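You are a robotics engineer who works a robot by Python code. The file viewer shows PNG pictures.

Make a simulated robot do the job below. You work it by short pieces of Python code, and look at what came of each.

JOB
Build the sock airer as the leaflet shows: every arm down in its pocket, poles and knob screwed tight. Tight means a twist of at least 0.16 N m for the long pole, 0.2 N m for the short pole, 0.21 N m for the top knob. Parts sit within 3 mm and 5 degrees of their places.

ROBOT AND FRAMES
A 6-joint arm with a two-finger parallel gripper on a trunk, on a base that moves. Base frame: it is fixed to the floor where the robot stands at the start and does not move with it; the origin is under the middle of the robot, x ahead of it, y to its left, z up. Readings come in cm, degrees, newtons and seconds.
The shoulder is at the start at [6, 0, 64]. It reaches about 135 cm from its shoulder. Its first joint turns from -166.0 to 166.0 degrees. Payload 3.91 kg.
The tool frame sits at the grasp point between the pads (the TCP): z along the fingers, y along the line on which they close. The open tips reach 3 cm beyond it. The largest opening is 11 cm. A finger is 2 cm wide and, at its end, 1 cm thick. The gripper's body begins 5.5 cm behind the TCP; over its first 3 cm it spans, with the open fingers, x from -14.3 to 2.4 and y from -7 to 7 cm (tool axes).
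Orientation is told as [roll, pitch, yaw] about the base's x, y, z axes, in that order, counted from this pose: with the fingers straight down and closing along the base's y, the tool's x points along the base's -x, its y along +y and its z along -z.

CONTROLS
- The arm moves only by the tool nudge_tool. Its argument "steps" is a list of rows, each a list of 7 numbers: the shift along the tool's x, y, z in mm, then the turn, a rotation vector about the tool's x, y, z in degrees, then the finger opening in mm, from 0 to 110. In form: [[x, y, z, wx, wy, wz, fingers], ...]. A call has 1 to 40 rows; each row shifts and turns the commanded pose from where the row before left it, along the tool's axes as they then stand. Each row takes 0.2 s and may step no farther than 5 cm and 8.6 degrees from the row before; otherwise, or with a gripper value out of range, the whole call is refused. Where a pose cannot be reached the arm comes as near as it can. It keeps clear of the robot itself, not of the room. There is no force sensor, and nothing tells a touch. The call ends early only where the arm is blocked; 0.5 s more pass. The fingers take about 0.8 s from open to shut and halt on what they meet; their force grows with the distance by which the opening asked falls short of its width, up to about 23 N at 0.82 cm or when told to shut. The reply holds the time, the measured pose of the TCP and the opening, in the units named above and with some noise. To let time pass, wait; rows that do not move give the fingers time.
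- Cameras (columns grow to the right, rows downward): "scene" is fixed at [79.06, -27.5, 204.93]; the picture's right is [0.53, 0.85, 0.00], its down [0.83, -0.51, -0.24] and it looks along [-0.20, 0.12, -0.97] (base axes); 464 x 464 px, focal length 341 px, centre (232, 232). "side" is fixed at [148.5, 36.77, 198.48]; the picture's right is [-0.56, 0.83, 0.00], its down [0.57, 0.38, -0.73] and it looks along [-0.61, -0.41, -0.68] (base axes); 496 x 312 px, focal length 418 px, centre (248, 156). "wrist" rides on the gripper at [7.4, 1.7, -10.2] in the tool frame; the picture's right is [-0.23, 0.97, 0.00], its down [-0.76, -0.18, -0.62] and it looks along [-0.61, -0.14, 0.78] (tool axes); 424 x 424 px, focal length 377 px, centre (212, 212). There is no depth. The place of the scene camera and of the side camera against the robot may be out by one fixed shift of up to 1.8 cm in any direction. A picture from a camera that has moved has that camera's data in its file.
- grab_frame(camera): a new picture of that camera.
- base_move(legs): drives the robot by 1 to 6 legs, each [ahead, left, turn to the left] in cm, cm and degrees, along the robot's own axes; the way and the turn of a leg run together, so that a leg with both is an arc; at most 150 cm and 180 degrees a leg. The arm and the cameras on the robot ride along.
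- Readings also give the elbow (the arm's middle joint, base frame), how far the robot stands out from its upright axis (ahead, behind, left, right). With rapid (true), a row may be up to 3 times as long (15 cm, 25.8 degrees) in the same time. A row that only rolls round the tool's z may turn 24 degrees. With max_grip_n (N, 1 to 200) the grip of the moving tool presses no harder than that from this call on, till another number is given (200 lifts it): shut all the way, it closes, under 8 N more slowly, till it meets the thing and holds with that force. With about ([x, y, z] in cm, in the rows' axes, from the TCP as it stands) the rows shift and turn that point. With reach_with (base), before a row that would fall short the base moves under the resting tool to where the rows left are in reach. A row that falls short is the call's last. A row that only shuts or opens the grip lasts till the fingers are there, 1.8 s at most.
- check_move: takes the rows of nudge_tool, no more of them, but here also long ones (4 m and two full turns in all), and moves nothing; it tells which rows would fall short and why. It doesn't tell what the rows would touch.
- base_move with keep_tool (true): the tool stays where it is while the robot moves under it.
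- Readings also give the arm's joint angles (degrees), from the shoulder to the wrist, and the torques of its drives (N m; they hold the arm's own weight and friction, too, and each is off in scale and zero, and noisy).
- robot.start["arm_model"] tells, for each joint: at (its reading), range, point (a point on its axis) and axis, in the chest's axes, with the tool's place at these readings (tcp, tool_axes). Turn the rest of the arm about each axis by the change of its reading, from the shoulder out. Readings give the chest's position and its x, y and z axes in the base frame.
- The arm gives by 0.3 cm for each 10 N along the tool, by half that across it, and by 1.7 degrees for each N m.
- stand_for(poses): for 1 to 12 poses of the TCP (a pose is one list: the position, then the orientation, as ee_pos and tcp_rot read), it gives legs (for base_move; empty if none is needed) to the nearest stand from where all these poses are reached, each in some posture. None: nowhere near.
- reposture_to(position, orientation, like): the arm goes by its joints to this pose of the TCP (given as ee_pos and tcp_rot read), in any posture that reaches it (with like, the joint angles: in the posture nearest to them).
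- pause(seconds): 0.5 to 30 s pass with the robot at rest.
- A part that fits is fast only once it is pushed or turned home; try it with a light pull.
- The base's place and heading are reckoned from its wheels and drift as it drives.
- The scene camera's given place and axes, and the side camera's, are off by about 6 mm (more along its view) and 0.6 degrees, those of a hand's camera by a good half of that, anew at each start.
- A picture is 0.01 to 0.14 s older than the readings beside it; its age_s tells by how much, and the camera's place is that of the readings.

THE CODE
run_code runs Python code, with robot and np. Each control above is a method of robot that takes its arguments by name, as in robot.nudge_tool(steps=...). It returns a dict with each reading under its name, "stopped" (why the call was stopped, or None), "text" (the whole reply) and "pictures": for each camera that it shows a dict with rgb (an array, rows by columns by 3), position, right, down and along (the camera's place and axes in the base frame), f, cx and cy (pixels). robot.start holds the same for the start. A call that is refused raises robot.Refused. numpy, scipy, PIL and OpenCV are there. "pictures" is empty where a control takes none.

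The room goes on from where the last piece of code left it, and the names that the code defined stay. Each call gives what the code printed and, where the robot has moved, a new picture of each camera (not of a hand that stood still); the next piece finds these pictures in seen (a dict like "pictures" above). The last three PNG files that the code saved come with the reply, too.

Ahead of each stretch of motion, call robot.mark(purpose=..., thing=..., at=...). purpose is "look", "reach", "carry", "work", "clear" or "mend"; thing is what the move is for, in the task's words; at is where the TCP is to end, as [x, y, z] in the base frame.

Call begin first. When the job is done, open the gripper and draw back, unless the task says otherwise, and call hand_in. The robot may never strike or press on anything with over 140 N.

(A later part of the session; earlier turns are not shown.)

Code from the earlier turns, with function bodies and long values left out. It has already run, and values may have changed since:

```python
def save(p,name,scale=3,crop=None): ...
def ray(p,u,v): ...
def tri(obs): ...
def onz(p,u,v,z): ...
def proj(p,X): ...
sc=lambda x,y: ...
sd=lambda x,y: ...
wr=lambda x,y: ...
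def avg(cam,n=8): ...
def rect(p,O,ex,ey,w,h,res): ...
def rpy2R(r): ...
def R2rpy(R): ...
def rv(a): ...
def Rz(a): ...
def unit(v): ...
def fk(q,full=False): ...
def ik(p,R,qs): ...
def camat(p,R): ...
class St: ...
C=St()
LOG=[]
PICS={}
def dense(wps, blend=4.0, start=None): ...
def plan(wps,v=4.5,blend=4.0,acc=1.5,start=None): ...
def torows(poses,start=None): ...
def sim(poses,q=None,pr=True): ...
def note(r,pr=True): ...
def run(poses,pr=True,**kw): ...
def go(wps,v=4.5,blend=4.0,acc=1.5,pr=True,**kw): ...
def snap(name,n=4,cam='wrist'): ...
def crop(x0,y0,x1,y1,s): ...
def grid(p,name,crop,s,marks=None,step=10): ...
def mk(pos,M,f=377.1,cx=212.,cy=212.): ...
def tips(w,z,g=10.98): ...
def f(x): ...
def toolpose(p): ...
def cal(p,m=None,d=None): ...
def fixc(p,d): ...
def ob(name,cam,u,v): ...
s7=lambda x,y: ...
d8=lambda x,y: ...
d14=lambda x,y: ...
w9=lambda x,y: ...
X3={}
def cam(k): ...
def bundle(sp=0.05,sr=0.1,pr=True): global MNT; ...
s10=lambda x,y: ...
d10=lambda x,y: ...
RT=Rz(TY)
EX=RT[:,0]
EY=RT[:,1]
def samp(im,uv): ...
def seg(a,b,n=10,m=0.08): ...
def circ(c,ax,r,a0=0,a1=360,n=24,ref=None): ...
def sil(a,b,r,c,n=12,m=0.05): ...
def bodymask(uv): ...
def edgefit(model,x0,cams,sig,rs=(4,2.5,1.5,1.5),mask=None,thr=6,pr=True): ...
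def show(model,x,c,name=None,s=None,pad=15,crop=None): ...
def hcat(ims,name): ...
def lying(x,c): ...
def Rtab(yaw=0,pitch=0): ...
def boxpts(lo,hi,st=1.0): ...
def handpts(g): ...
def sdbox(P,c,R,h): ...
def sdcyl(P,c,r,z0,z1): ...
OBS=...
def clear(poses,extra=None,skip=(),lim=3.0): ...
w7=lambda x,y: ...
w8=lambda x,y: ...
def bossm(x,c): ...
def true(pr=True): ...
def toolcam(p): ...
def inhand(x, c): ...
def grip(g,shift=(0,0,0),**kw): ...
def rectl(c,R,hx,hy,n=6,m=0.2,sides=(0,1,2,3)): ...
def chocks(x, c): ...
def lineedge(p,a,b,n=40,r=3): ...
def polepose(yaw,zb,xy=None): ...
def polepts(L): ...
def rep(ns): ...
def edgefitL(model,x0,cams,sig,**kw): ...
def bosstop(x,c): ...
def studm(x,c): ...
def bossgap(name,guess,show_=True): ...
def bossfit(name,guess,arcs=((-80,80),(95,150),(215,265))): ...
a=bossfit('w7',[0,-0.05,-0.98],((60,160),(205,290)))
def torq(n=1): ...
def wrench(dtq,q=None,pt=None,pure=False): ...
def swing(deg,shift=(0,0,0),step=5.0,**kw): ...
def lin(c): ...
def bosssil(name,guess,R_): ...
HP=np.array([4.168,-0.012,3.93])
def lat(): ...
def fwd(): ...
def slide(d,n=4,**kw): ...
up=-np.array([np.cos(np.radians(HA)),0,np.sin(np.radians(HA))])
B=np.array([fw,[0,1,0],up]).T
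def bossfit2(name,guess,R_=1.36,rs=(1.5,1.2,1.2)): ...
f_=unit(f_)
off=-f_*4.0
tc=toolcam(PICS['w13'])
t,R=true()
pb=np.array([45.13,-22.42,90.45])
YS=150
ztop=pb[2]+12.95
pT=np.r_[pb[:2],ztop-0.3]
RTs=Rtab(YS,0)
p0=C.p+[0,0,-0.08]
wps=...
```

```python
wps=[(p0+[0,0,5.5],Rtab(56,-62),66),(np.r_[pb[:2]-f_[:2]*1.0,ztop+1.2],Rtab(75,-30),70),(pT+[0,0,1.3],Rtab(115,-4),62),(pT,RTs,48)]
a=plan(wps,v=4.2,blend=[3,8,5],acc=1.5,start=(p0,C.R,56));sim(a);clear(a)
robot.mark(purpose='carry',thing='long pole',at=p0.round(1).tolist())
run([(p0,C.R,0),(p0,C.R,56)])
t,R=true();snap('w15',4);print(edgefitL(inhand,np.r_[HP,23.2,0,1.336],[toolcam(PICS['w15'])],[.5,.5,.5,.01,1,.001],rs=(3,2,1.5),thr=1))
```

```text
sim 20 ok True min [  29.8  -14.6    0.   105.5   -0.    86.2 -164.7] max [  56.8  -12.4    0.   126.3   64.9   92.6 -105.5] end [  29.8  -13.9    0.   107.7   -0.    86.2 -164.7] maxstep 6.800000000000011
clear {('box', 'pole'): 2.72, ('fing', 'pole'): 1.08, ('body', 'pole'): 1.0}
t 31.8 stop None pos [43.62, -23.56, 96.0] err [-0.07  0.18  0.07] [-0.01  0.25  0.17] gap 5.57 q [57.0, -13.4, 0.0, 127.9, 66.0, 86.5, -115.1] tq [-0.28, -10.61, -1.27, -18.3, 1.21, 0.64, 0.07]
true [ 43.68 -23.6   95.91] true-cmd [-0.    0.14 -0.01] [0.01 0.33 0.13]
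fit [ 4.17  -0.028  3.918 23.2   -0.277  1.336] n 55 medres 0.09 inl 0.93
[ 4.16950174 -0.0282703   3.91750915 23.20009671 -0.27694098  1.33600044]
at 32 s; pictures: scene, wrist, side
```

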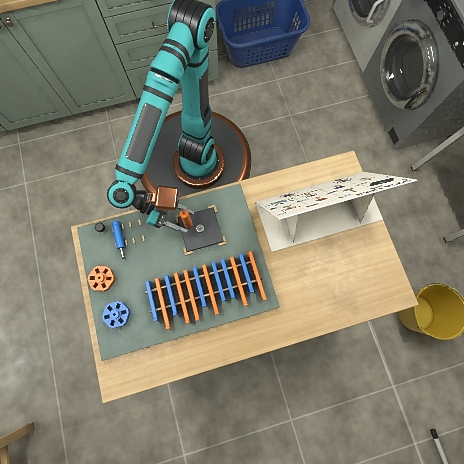

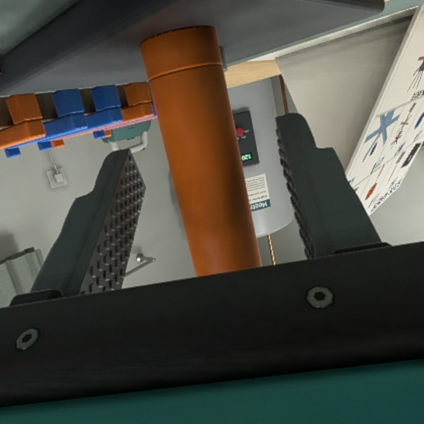

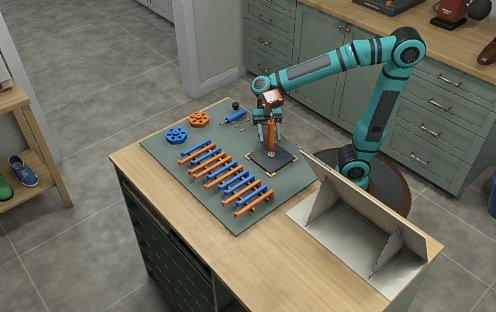

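```python
pb=np.array([45.17,-22.36,90.45]);pT=np.r_[pb[:2],ztop-0.3]
wps=[(C.p+[0,0,5.5],Rtab(56,-62),70),(np.r_[pb[:2]-f_[:2]*1.0,ztop+1.4],Rtab(75,-30),76),(pT+[0,0,1.3],Rtab(115,-4),68),(pT,RTs,50)]
robot.mark(purpose='reach',thing='long pole',at=pT.round(1).tolist())
go(wps,v=4.0,blend=[3,8,5]);t,R=true();snap('w16',8);save(PICS['w16'],'a.png',3,(0,0,424,310))
```

```text
t 36.2 stop None pos [45.2, -22.26, 103.38] err [0.03 0.1  0.28] [-0.07  0.21  0.  ] gap 4.95 q [29.7, -14.2, 0.0, 107.6, -0.1, 86.7, -164.5] tq [0.19, -11.41, -1.1, -18.25, -0.13, 0.12, 0.03]
true [ 45.05 -22.35 103.38] true-cmd [-0.12  0.01  0.28] [-0.15  0.18 -0.04]
at 36 s; pictures: scene, wrist, side, a.png
```

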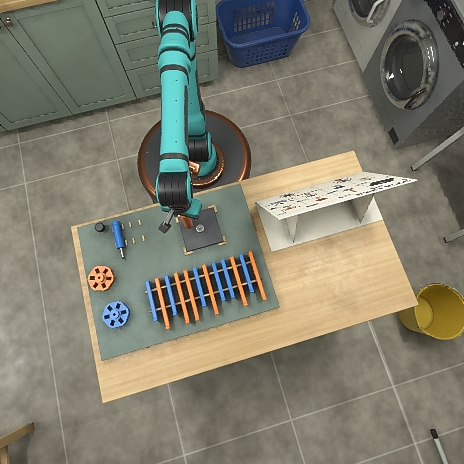

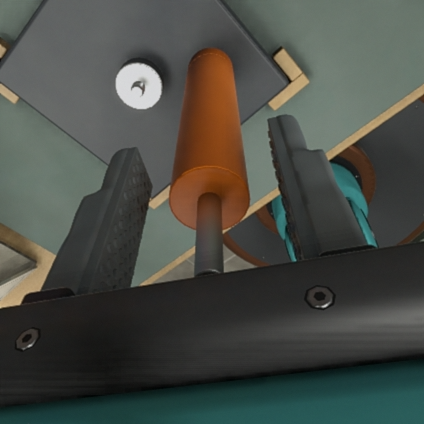

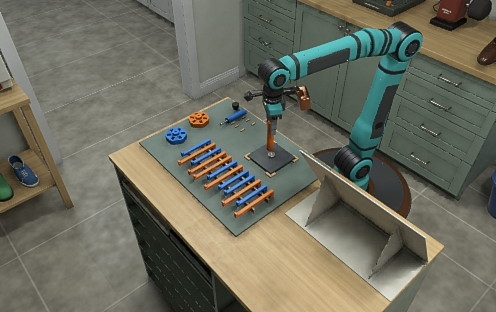

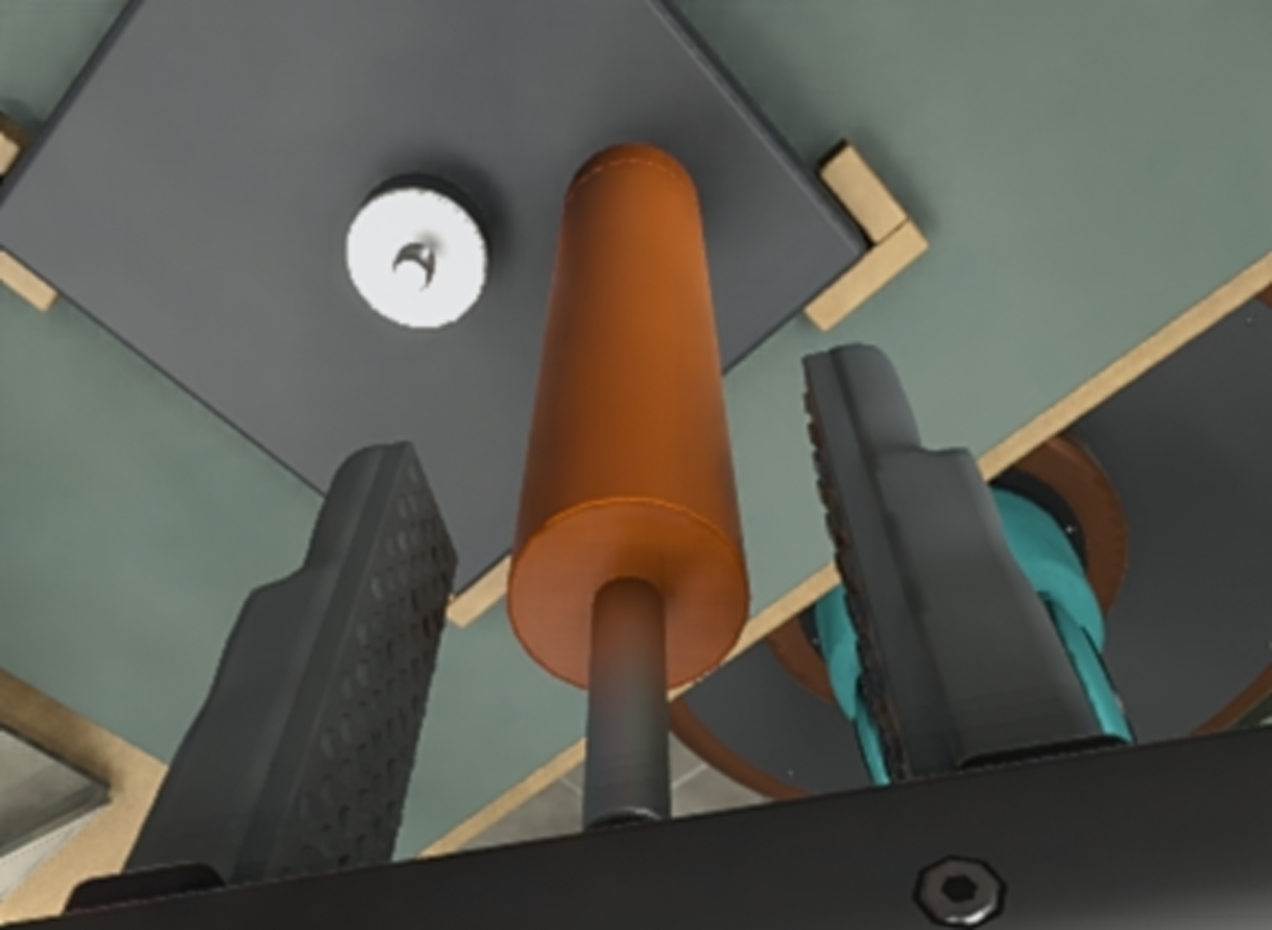

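```python
RP=1.336
def standing(x,c):
    # top centre (tool), tilt x,y (deg), length
    a=x[:3];d=unit([np.tan(np.radians(x[3])),np.tan(np.radians(x[4])),1]);b=a+d*x[5];v=c['position']-a
    return sil(a+d*0.3,a+d*3.5,RP,c,8)+sil(a+d*4,b,RP,c,12)+[circ(b,d,RP,-75,75,14,v),circ(a,d,RP,95,150,8,v),circ(a,d,RP,210,265,8,v),circ(a,d,RP,-70,70,12,v)]
tc=toolcam(PICS['w16'])
xp=edgefitL(standing,[0.0,0,0,0,0,12.95],[tc],[.3,.3,.3,.2,.2,.1],rs=(6,4,2,1.5),thr=0.5)
a=show(standing,xp,tc,None,s=5)
b=grid(tc,None,(255,35,325,120),7);c=grid(tc,None,(135,175,185,220),7);d=grid(tc,None,(0,30,40,115),7)
hcat([a,b,c,d],'a.png')
```

```text
fit [-7.0000e-03  1.5100e-01 -1.4800e-01 -7.0000e-03 -2.0500e-01  1.2937e+01] n 82 medres 0.13 inl 0.87
at 36 s; pictures: a.png
```

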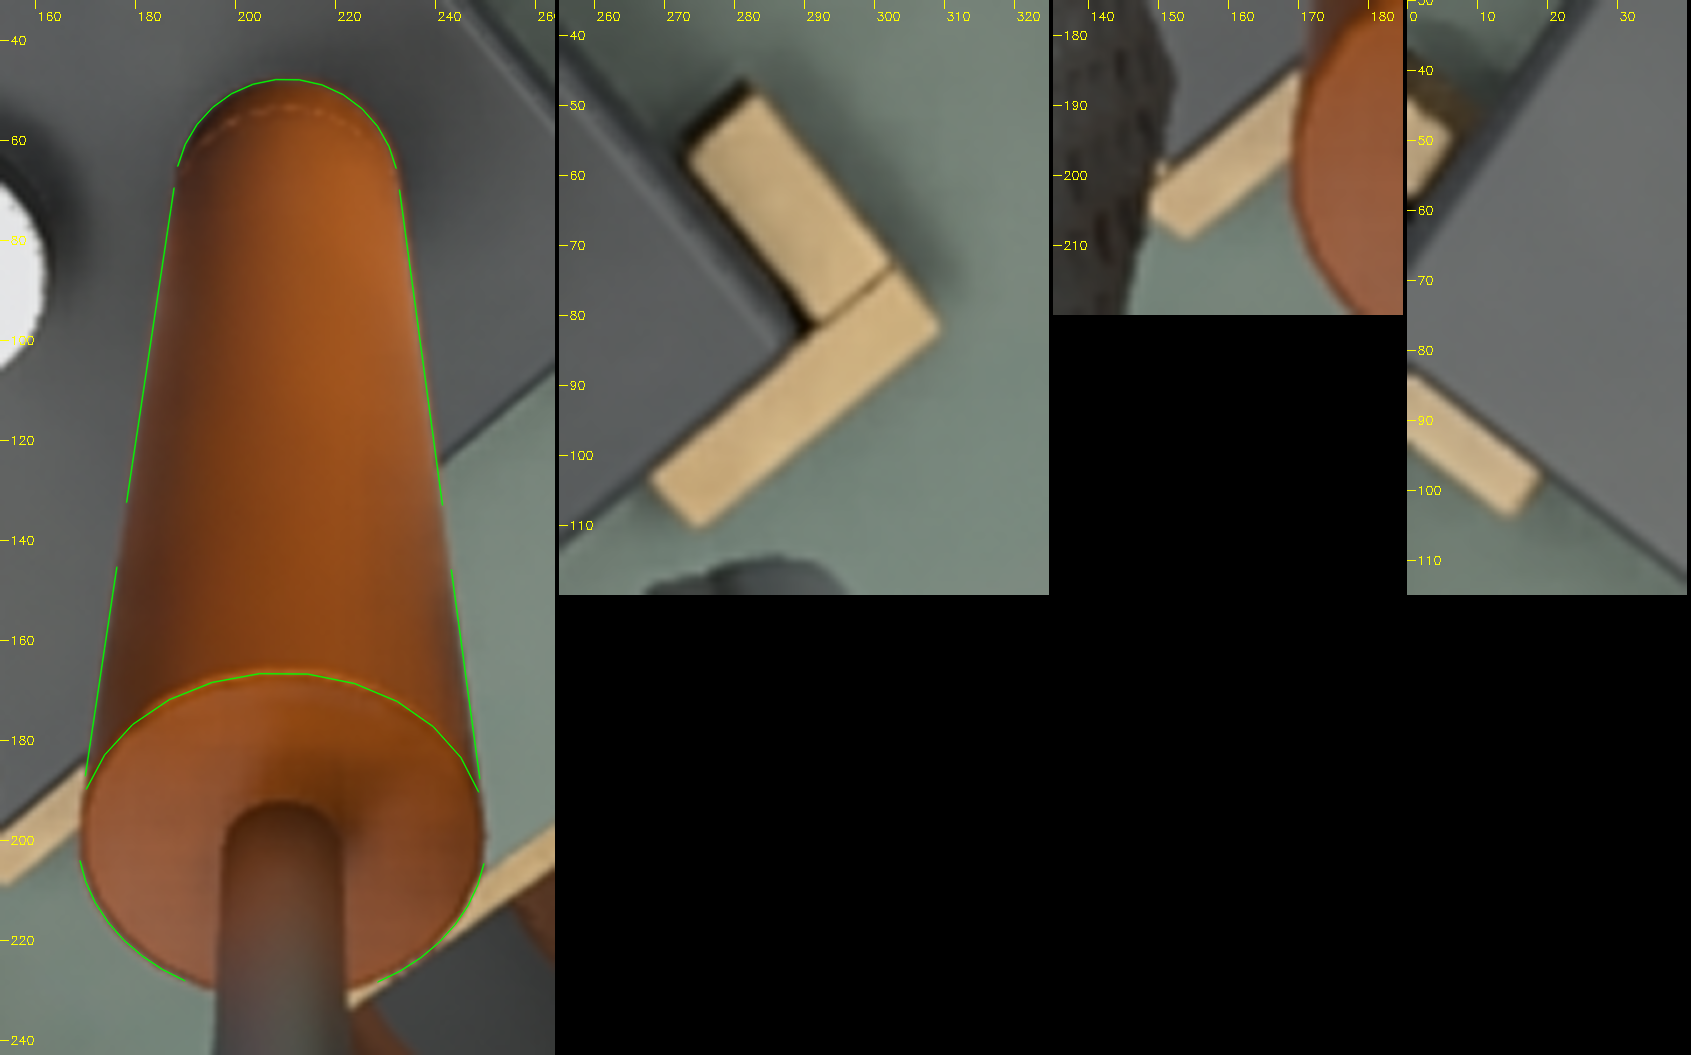

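```python
ob('brnr','w16',255+(941-559)/7,35+328/7)
ob('brnl','w16',135+(1187-1053)/7,175+240/7);ob('brnl','w2',786/3,45.5/3)
ob('brfl3','w16',(1508-1407)/7,30+518/7)
ob('brnr2','w16',255+(698-559)/7,35+530/7);ob('brnr2','w2',85+419/12,125+91/12)
ob('brnr3','w16',255+(757-559)/7,35+89/7);ob('brnr3','w2',85+434/12,125+668/12)
bundle(0.08,0.12,pr=False);rep(['brnr','brnl','brfl3','brnr2','brnr3','boss'])
tc=toolcam(PICS['w16'])
xp=edgefitL(standing,xp,[tc],[.3,.3,.3,.2,.2,.1],rs=(2,1.5),thr=0.5)
c=cam('w16');xs=edgefitL(bosstop,np.r_[X3['boss'],1.36],[c],[.3,.3,.001,.3],rs=(4,2,1.5))
print('pole top',c['t']+c['R']@xp[:3])
```

```text
cost 35.42820090358128 mnt [-0.21   0.199  0.189  0.203 -0.071 -0.061  0.958  2.942] fix [-0.03  0.01 -0.5   1.    0.2   0.57 -0.31 -0.13  0.43  0.33 -0.25 -0.07] {'w0': [-0.03, -0.01, 0.01, -0.01, -0.0, 0.06], 'w1': [0.05, 0.02, -0.0, 0.04, -0.03, 0.02], 'w16': [0.02, -0.03, -0.05, -0.03, 0.0, -0.01], 'w2': [-0.06, -0.03, 0.03, 0.0, 0.04, -0.02], 'w3': [-0.01, 0.01, -0.01, 0.0, -0.0, -0.03], 'w4': [0.03, 0.05, 0.09, 0.0, -0.0, 0.03], 'w6': [-0.02, 0.0, -0.04, -0.03, -0.01, -0.06]}
brnr [ 39.22 -25.02  89.85] {'w2': [0.1, 0.0], 'scene': [0.1, -0.2], 'side': [-0.1, 0.1], 'w16': [0.1, 0.0]}
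brnl [ 43.   -10.87  89.89] {'w16': [-0.0, 0.0], 'w2': [-0.0, -0.0]}
brfl3 [ 54.51 -13.93  89.94] {'w2': [-0.1, 0.0], 'w1': [0.3, 0.1], 'w16': [0.1, -0.0]}
brnr2 [ 39.92 -22.37  89.86] {'w16': [-0.1, -0.0], 'w2': [-0.1, -0.0]}
brnr3 [ 41.89 -25.74  89.81] {'w16': [-0.1, -0.0], 'w2': [-0.1, -0.0]}
boss [ 48.18 -19.82  91.44] {'scene': [0.1, -0.1], 'side': [0.1, 0.1], 'w1': [-0.1, -0.0], 'w2': [0.0, 0.0]}
fit [-5.000e-03  1.480e-01 -1.290e-01  2.000e-03 -1.640e-01  1.294e+01] n 82 medres 0.14 inl 0.87
fit [ 48.206 -19.767  91.438   1.341] n 30 medres 0.17 inl 0.9
pole top [ 44.96446891 -22.47456092 103.45649323]
at 36 s; pictures: none, as the robot has not moved
```

```python
def hz(v): v=np.array(v,float);v[2]=0;return v
grip(0,C.R[:,1]*0.14)
t,R=true()
tc=toolcam(PICS['w16']);bt=c['R'].T@(xs[:3]-c['t']);pbt=xp[:3]+unit([np.tan(np.radians(xp[3])),np.tan(np.radians(xp[4])),1])*xp[5]
d=c['R']@(bt-pbt);print('boss from pole foot',d)
robot.mark(purpose='carry',thing='long pole',at=(C.p+d+[0,0,0.8]).round(1).tolist())
go([(C.p+[0,0,2.6],C.R,0),(C.p+hz(d)+[0,0,2.6],C.R,0),(C.p+hz(d)+[0,0,d[2]+1.15],C.R,0)],v=1.5,acc=0.6,blend=[1.2,0.4])
t,R=true();snap('w17',10);tc=toolcam(PICS['w17'])
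grid(tc,'a.png',(165,25,255,85),14)
```

```text
t 36.9 stop None pos [44.95, -22.27, 103.32] err [-0.12  0.19  0.22] [0.   0.28 0.  ] gap 2.6 q [29.9, -14.2, 0.0, 107.6, -0.1, 86.7, -164.8] tq [-0.76, -11.53, -0.29, -19.33, -0.1, 0.34, 0.06]
true [ 44.93 -22.39 103.34] true-cmd [-0.14  0.07  0.24] [ 0.06  0.3  -0.07]
boss from pole foot [3.25468135 2.72266    0.92203564]
t 38.9 stop None pos [48.32, -19.7, 105.31] err [-0.01  0.04  0.14] [ 0.14 -0.14 -0.  ] gap 2.6 q [25.0, -12.6, 0.0, 104.2, 0.2, 88.1, -159.9] tq [2.01, -14.05, -1.3, -18.81, -0.01, 0.14, 0.01]
true [ 48.38 -19.69 105.13] true-cmd [ 0.05  0.05 -0.04] [ 0.01 -0.3  -0.17]
at 39 s; pictures: scene, wrist, side, a.png
```

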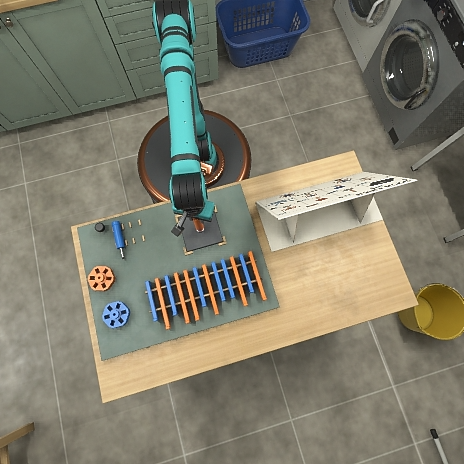

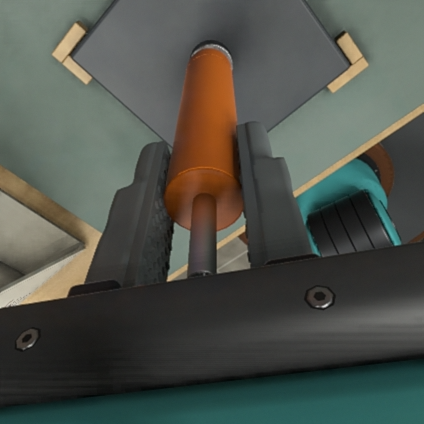

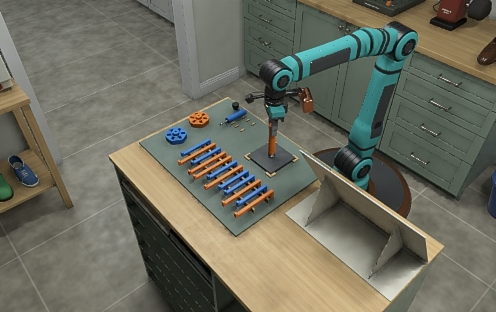

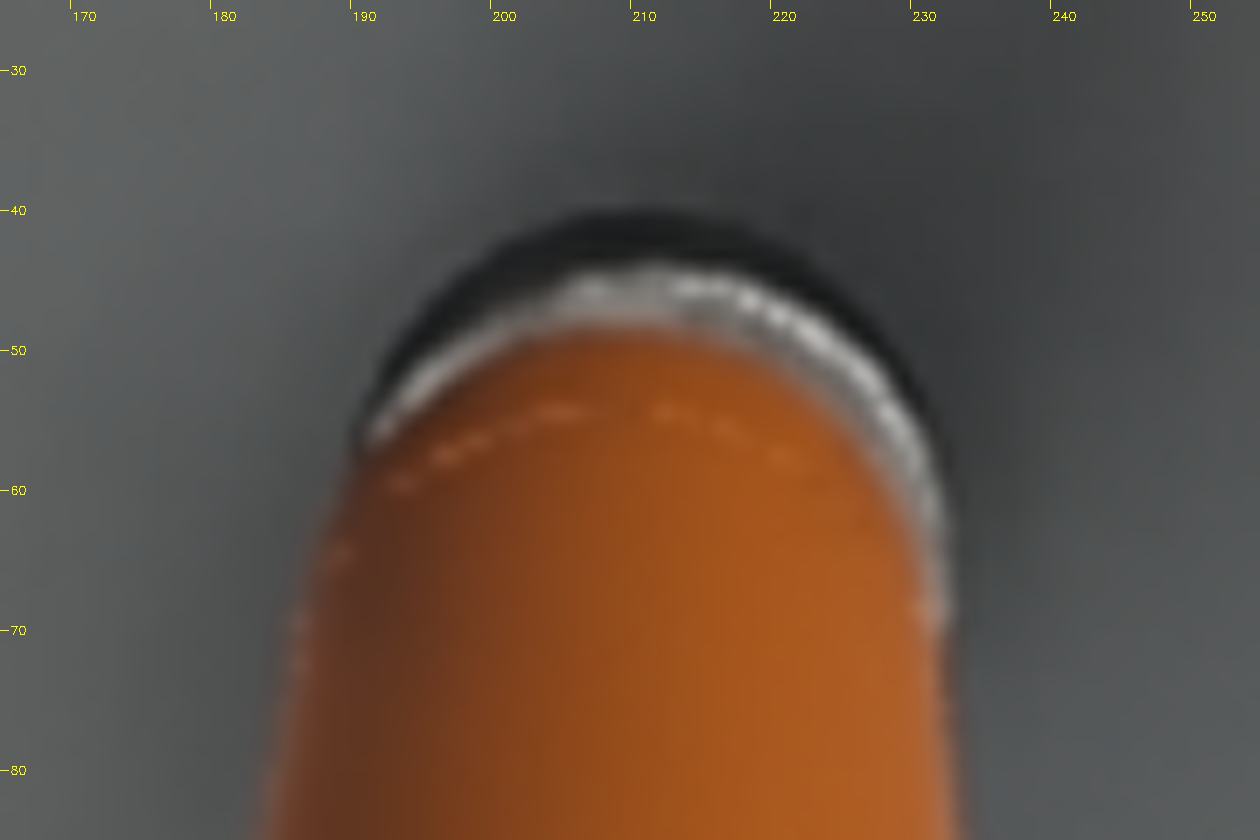

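```python
def standing(x,c):
    a=x[:3];d=unit([np.tan(np.radians(x[3])),np.tan(np.radians(x[4])),1]);b=a+d*x[5];v=c['position']-a
    return sil(a+d*4.5,b-d*0.5,RP,c,14)+[circ(b,d,RP,-70,70,14,v),circ(a,d,RP,110,150,8,v),circ(a,d,RP,205,250,8,v),circ(a,d,RP,-70,70,12,v)]
def foot(x): return x[:3]+unit([np.tan(np.radians(x[3])),np.tan(np.radians(x[4])),1])*x[5]
xp=edgefitL(standing,[0,0,-0.15,0,0,12.94],[tc],[.3,.3,.3,.5,.5,.01],rs=(4,2,1.5),thr=0.5);print('foot',foot(xp))
def plate(x,c):
    # centre top, yaw, half size ; world frame
    R=Rz(x[3]);return rectl(x[:3],R,x[4],x[4],12,0.17)
c16=cam('w16')
def mk16(uv,ci): return ~((uv[:,0]>160)&(uv[:,0]<255)&(uv[:,1]>40))&~((uv[:,0]>100)&(uv[:,0]<160)&(uv[:,1]>140))
xpl=edgefitL(plate,[48.2,-19.77,90.46,-15.1,6.2],[c16],[.3,.3,.001,1,.3],rs=(5,3,2,1.5),mask=mk16,thr=1)
def crescent(x,c,R_=1.35,h=0.98):
    a=x[:3];v=c['position']-a
    return [circ(a,[0,0,1],R_,-55,60,16,v),circ(a+[0,0,h],[0,0,1],R_,-55,55,16,v)]
c17=cal(PICS['w17']);g=c17['R'].T@(np.r_[48.2,-19.77,91.44]-c17['t']);print(g)
xb_=edgefitL(crescent,[foot(xp)[0],foot(xp)[1]+0.12,g[2]],[tc],[.3,.3,.001],rs=(2,1.5,1.2),thr=0.3)
print('boss-foot (tool)',xb_-foot(xp))
hcat([show(crescent,xb_,tc,None,s=10,crop=(175,30,245,80)),show(standing,xp,tc,None,s=4),show(plate,xpl,c16,None,s=2)],'a.png')
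```

```text
fit [-0.051 -0.024 -0.087  0.297  0.26  12.939] n 62 medres 0.16 inl 0.89
foot [ 0.01658415  0.03442052 12.85122254]
fit [ 48.055 -19.758  90.46  -14.894   6.366] n 18 medres 0.07 inl 0.89
[-0.1164255   0.2342828  13.68950171]
fit [-0.062  0.146 13.689] n 28 medres 0.17 inl 0.93
boss-foot (tool) [-0.07827528  0.11119032  0.83827693]
at 39 s; pictures: a.png
```

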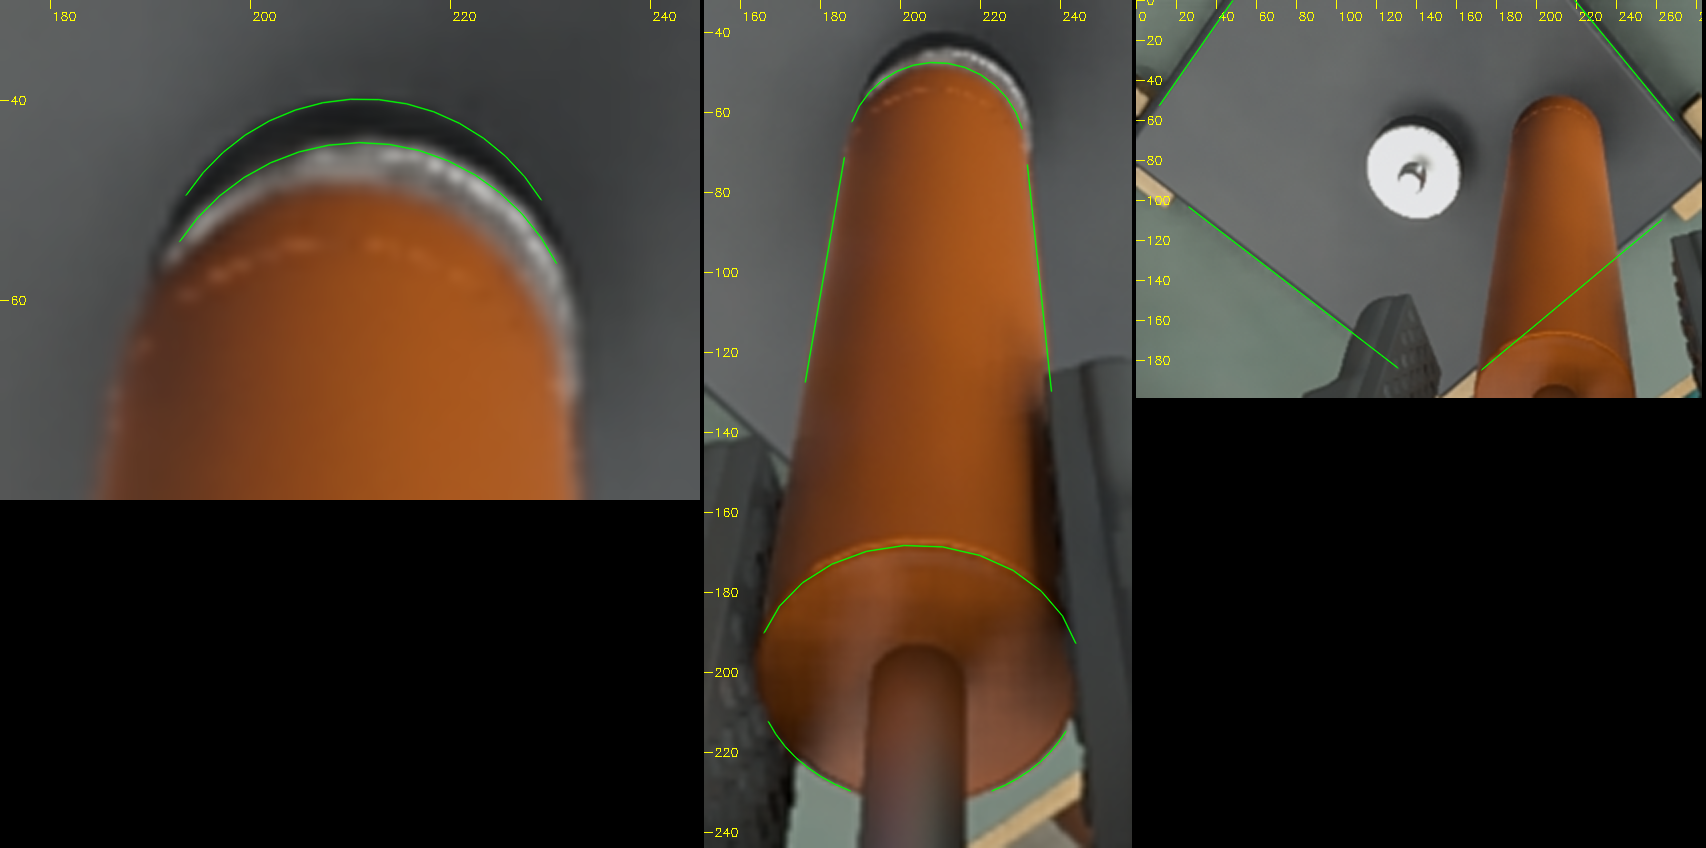

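```python
FT=np.array([0.0,0.02,12.85])
def gapfit(name,g,R_=1.35,h=0.98,FT_=None,dz=None):
    F=FT if FT_ is None else FT_
    tc=toolcam(PICS[name])
    def m(x,c): return crescent(x,c,R_,h)
    x=edgefitL(m,F+g,[tc],[.3,.3,.001],rs=(2,1.5,1.2),thr=0.3,pr=False);print('boss-foot',(x-F).round(3))
    return x-F,show(m,x,tc,None,s=10,crop=(175,30,245,80))
run([(C.p+C.R@[-0.03,0.06,-0.06],C.R,0),(C.p+C.R@[-0.06,0.12,-0.06],C.R,0)])
t,R=true();snap('w18',10)
g,im=gapfit('w18',[0,0,t[2]-12.85-91.44]);hcat([im,grid(PICS['w18'],None,(175,30,245,80),10)],'a.png')
```

```text
t 39.7 stop None pos [48.13, -19.7, 105.41] err [-0.07  0.08  0.18] [ 0.14 -0.14 -0.  ] gap 2.6 q [25.2, -12.8, 0.0, 104.4, 0.2, 88.2, -160.0] tq [0.41, -12.89, -1.53, -18.92, 0.01, 0.27, -0.03]
true [ 47.94 -19.78 105.33] true-cmd [-0.25  0.    0.1 ] [ 0.02 -0.18 -0.06]
boss-foot [ 0.085 -0.081  1.039]
at 40 s; pictures: scene, wrist, side, a.png
```

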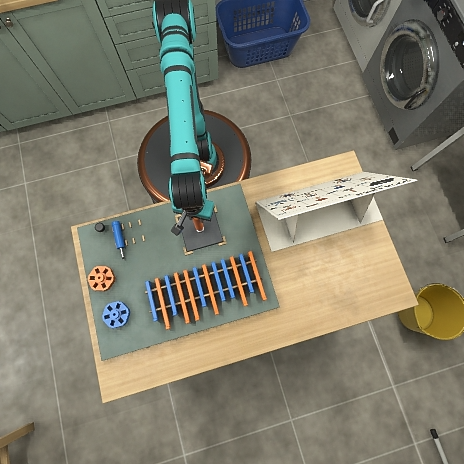

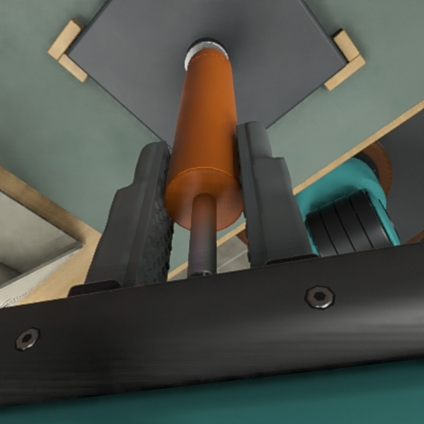

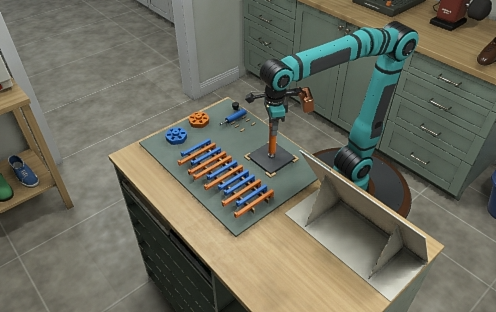

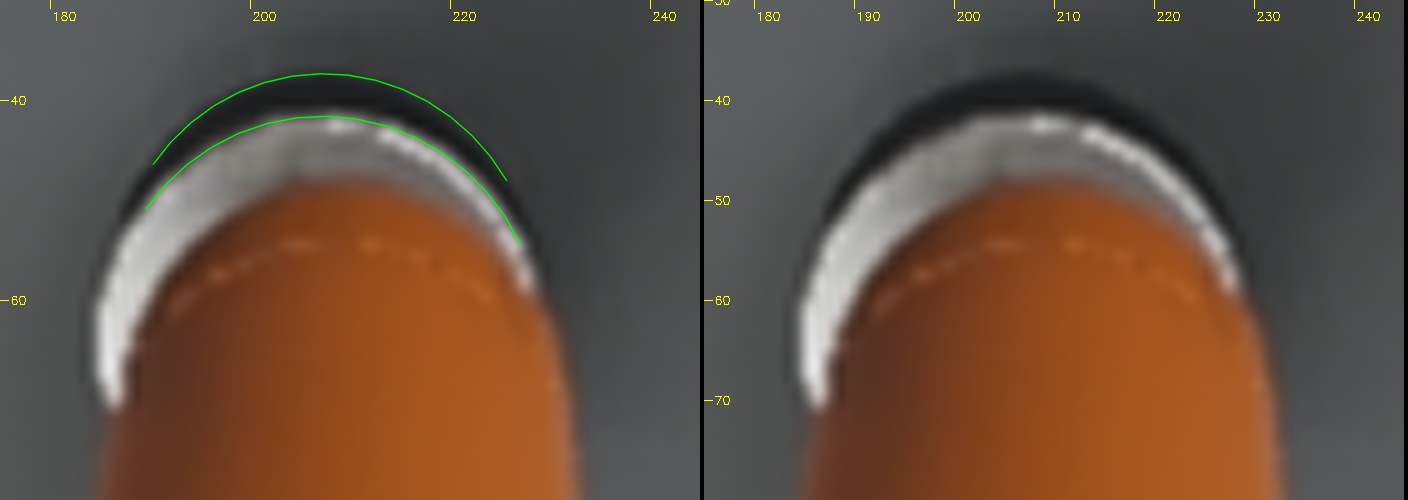

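```python
tq0=np.mean([LOG[-1][2]['joint torques'],LOG[-2][2]['joint torques']],0)
run([(C.p+C.R@[0.04,-0.04,0.12],C.R,0),(C.p+C.R@[0.04,-0.04,0.24],C.R,0)])
t,R=true();snap('w19',10)
g,im=gapfit('w19',[0,0,0.8]);hcat([im,grid(PICS['w19'],None,(175,30,245,80),10)],'a.png')
print(wrench(np.array(C.r['joint torques'])-tq0,pt=t+R@FT,pure=True))
```

```text
t 40.4 stop None pos [48.28, -19.6, 105.18] err [0.03 0.18 0.19] [ 0.14 -0.   -0.  ] gap 2.6 q [25.0, -12.7, 0.0, 104.4, 0.1, 88.1, -159.9] tq [0.17, -13.91, -1.5, -18.91, 0.11, 0.21, 0.14]
true [ 48.27 -19.61 105.09] true-cmd [0.01 0.16 0.09] [-0.1  -0.18 -0.1 ]
boss-foot [0.073 0.056 0.8  ]
[-0.12 -0.38 -0.26]
at 40 s; pictures: scene, wrist, side, a.png
```

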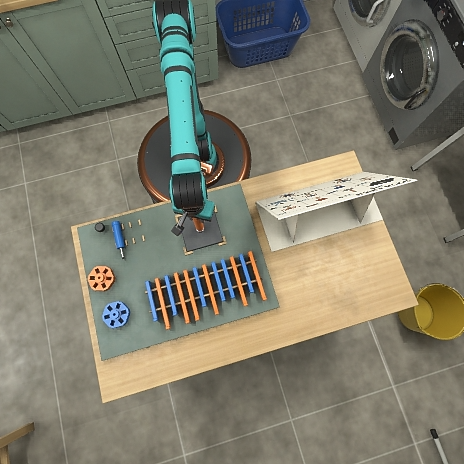

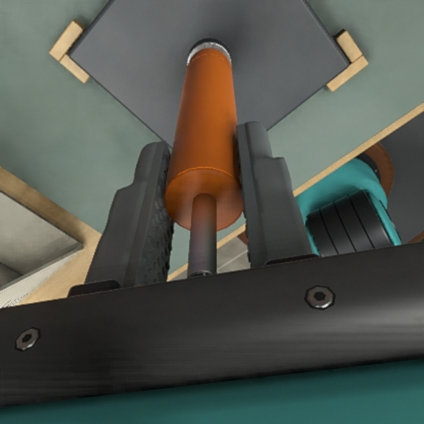

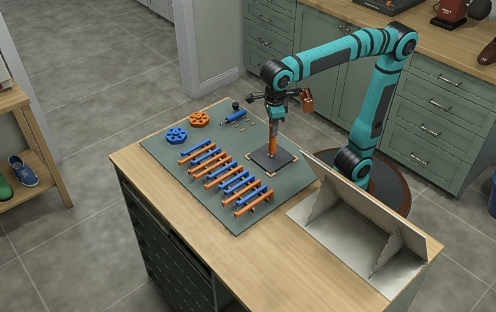

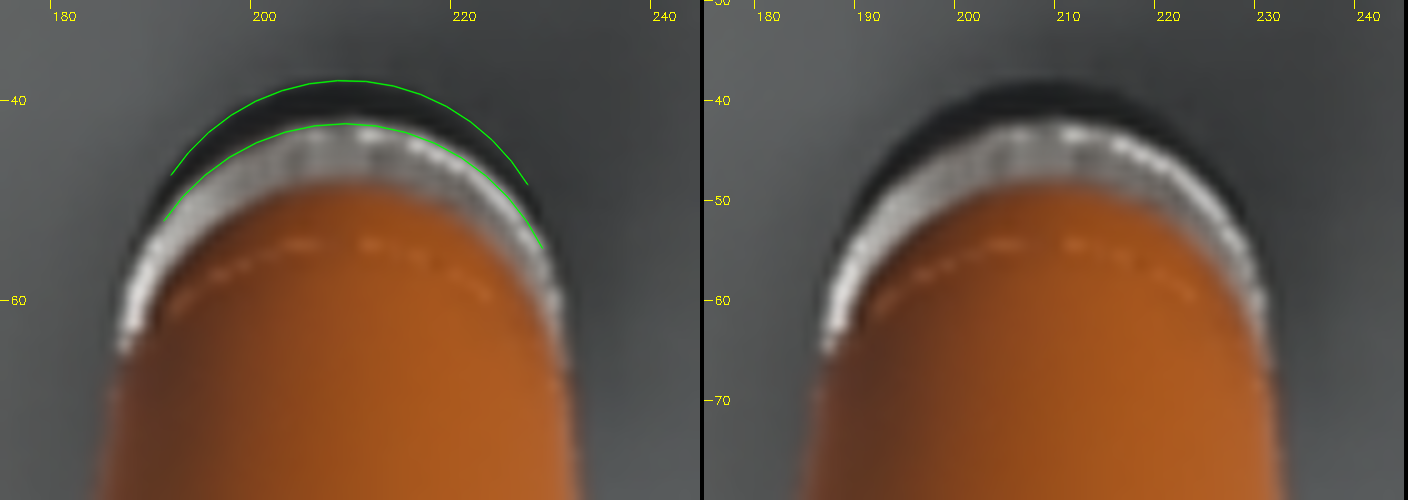

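```python
robot.mark(purpose='work',thing='long pole',at=(C.p+[0,0,-0.8]).round(1).tolist())
run([(C.p+C.R@[0.05,0.02,0.12],C.R,0),(C.p+C.R@[0.05,0.02,0.3],C.R,0)])
t,R=true();snap('w20',10)
g,im=gapfit('w20',[0,0,0.75]);hcat([im,grid(PICS['w20'],None,(175,30,245,80),10)],'a.png')
print(wrench(np.array(C.r['joint torques'])-tq0,pt=t+R@FT,pure=True))
def brk(x,c):
    out=[]
    for sx in(-1,1):
        for sy in(-1,1):
            o=BR0+RT@[sx*x[3],sy*x[3],0]+x[:3]
            out+=[seg(o,o-sx*EX*2.8,6,.12),seg(o,o-sy*EY*2.8,6,.12)]
    return out
BR0=np.mean([X3[k] for k in('brnr','brnl','brfl','brfr')],0);print(BR0,[((X3[k]-BR0)@RT).round(2) for k in('brnr','brnl','brfl','brfr')])
```

```text
t 41.1 stop None pos [48.28, -19.67, 104.71] err [0.   0.16 0.02] [ 0.21 -0.07 -0.  ] gap 2.6 q [25.1, -12.8, 0.0, 104.8, 0.2, 87.7, -160.0] tq [-0.03, -14.47, -0.69, -19.32, -0.02, 0.52, 0.09]
true [ 48.2  -19.7  104.69] true-cmd [-0.08  0.13 -0.  ] [-0.03 -0.29 -0.1 ]
boss-foot [-0.033 -0.015  0.75 ]
[ 0.86 -0.44 -1.4 ]
[ 48.20438263 -19.8424937   89.88460817] [array([-7.32, -7.34, -0.03]), array([-7.36,  7.31,  0.01]), array([7.29, 7.37, 0.03]), array([ 7.39, -7.34, -0.  ])]
at 41 s; pictures: scene, wrist, side, a.png
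```

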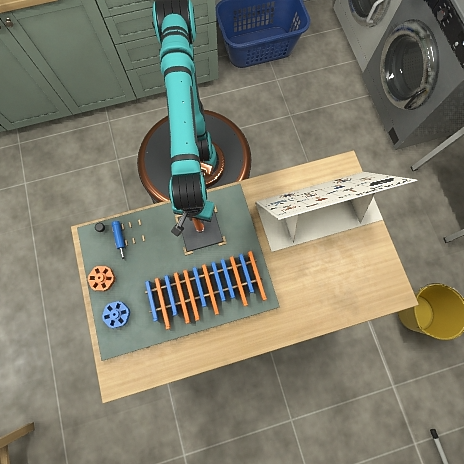

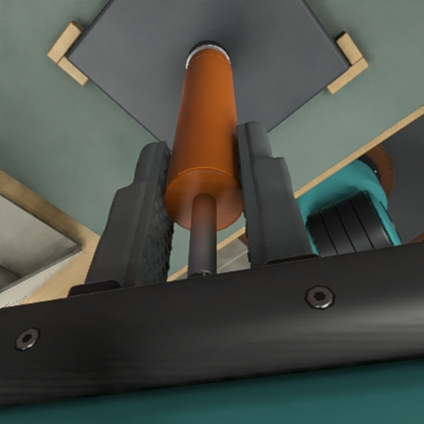

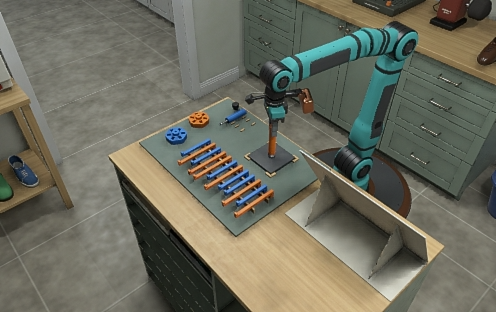

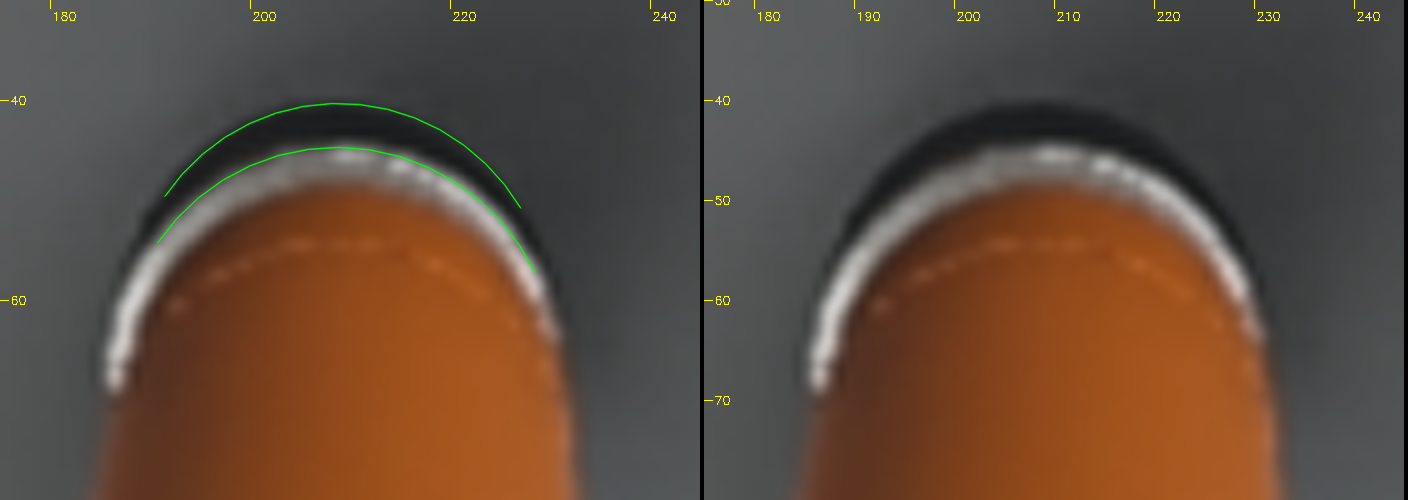

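```python
def resect(name,pr=True):
    c=cal(PICS[name])
    d=edgefitL(brk,[0,0,0,7.34],[c],[.3,.3,.3,.001],rs=(3,2,1.5),thr=8,pr=False)
    t=c['t']-d[:3]
    if pr: print(name,'tool',t.round(2),'corr',(-d[:3]).round(2),'foot',(t+c['R']@FT).round(2))
    return t,c['R'],d
for k in('w16','w17','w18','w19','w20'): t_,R_,d=resect(k)
im0=show(brk,d,cal(PICS['w20']),None,s=3,crop=(30,0,390,110))
run([(C.p+[0,0,-0.12],C.R,0),(C.p+[0,0,-0.3],C.R,0)])
t,R=true();snap('w21',10);t_,R_,d=resect('w21')
g,im=gapfit('w21',[0,0,t_[2]-12.85-91.44]);hcat([im,im0],'a.png')
print(wrench(np.array(C.r['joint torques'])-tq0,pt=t+R@FT,pure=True))
```

```text
w16 tool [ 45.04 -22.39 103.3 ] corr [-0.01 -0.04 -0.08] foot [ 44.99 -22.43  90.45]
w17 tool [ 48.31 -19.86 105.4 ] corr [-0.07 -0.17  0.27] foot [ 48.36 -19.88  92.55]
w18 tool [ 48.06 -19.85 105.38] corr [ 0.12 -0.08  0.05] foot [ 48.09 -19.86  92.53]
w19 tool [ 48.19 -19.76 105.27] corr [-0.08 -0.15  0.18] foot [ 48.22 -19.8   92.42]
w20 tool [ 48.15 -19.86 104.99] corr [-0.05 -0.15  0.3 ] foot [ 48.2  -19.87  92.14]
t 41.8 stop None pos [48.27, -19.68, 104.71] err [-0.01  0.15  0.32] [ 0.21 -0.07 -0.  ] gap 2.59 q [25.2, -12.7, 0.0, 104.8, 0.2, 87.7, -160.0] tq [1.28, -11.11, -1.38, -14.2, -0.26, 0.32, 0.03]
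true [ 48.19 -19.71 104.69] true-cmd [-0.08  0.11  0.3 ] [ 0.02 -0.31 -0.1 ]
w21 tool [ 48.14 -19.84 104.89] corr [-0.05 -0.13  0.2 ] foot [ 48.2  -19.85  92.04]
boss-foot [-0.036  0.014  0.599]
[0.64 0.5  7.67]
at 42 s; pictures: scene, wrist, side, a.png
```

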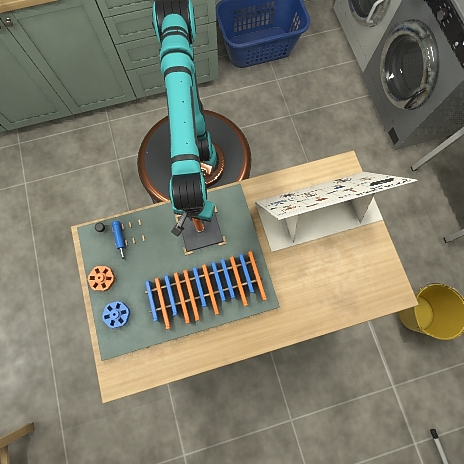

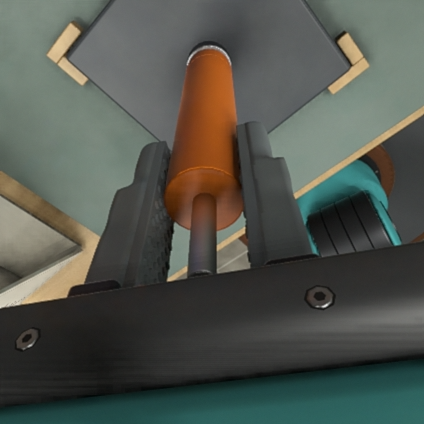

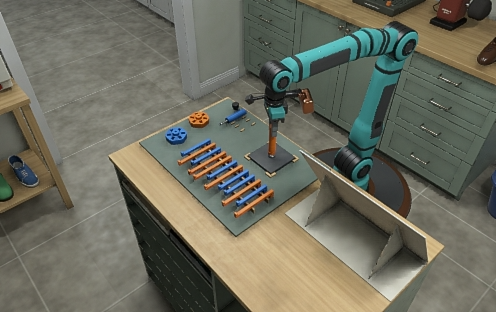

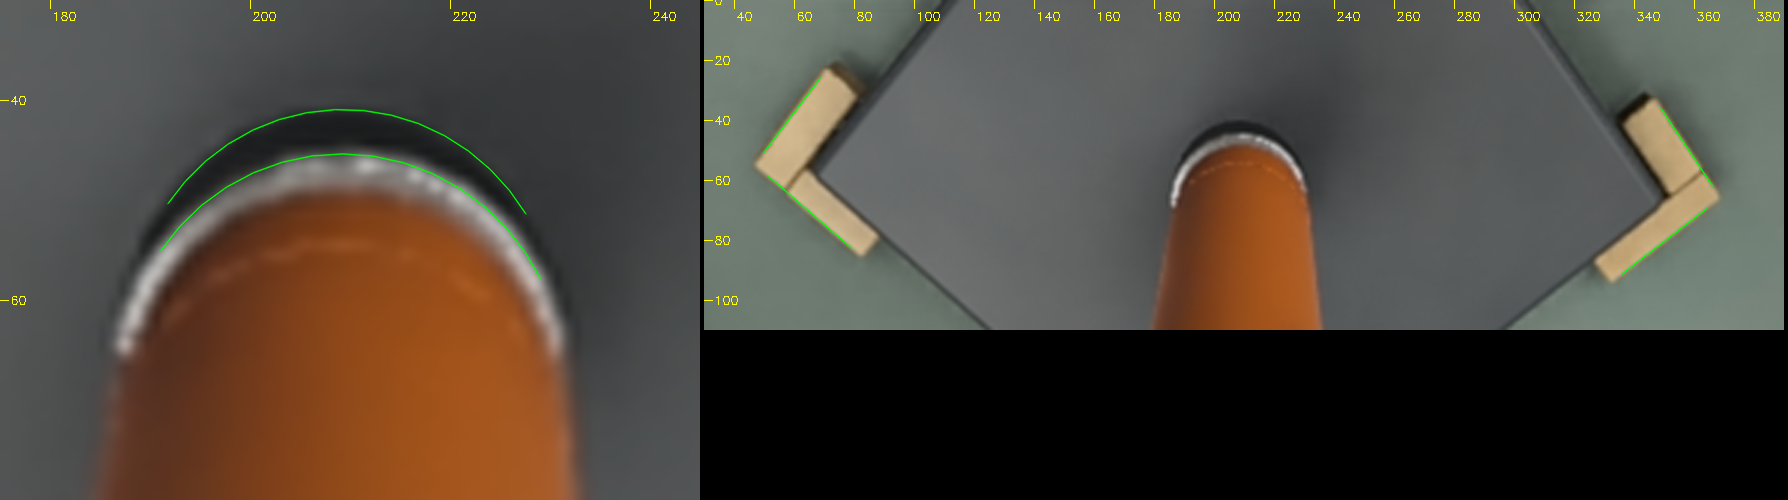

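```python
def roll(deg,step=20,g=None,**kw):
    n=int(np.ceil(abs(deg)/step));g=C.g if g is None else g
    return run([(C.p.copy(),C.R@rv([0,0,deg*(i+1)/n]),g) for i in range(n)],**kw)
def state(name,n=6):
    t,R=true(False);snap(name,n);t_,R_,d=resect(name)
    g,im=gapfit(name,[0,0,t_[2]-12.85-91.44])
    print('F',wrench(np.array(C.r['joint torques'])-tq0,pt=t+R@FT,pure=True),'yaw err',C.er[2].round(2));return im
roll(120,15)
im=state('w22');hcat([im,grid(PICS['w22'],None,(0,0,424,300),2)],'a.png')
```

```text
t 44.0 stop None pos [48.3, -19.72, 104.73] err [0.02 0.11 0.34] [-0.14 -0.25  0.4 ] gap 2.59 q [25.0, -12.7, 0.0, 104.8, 0.0, 87.6, -40.2] tq [1.45, -13.86, -1.15, -14.47, -0.45, 1.28, -0.04]
w22 tool [ 48.21 -19.85 104.71] corr [-0.09 -0.02 -0.09] foot [ 48.22 -19.85  91.86]
boss-foot [0.008 0.003 0.422]
F [ 3.57 -0.2   5.14] yaw err 0.24
at 44 s; pictures: scene, wrist, side, a.png
```

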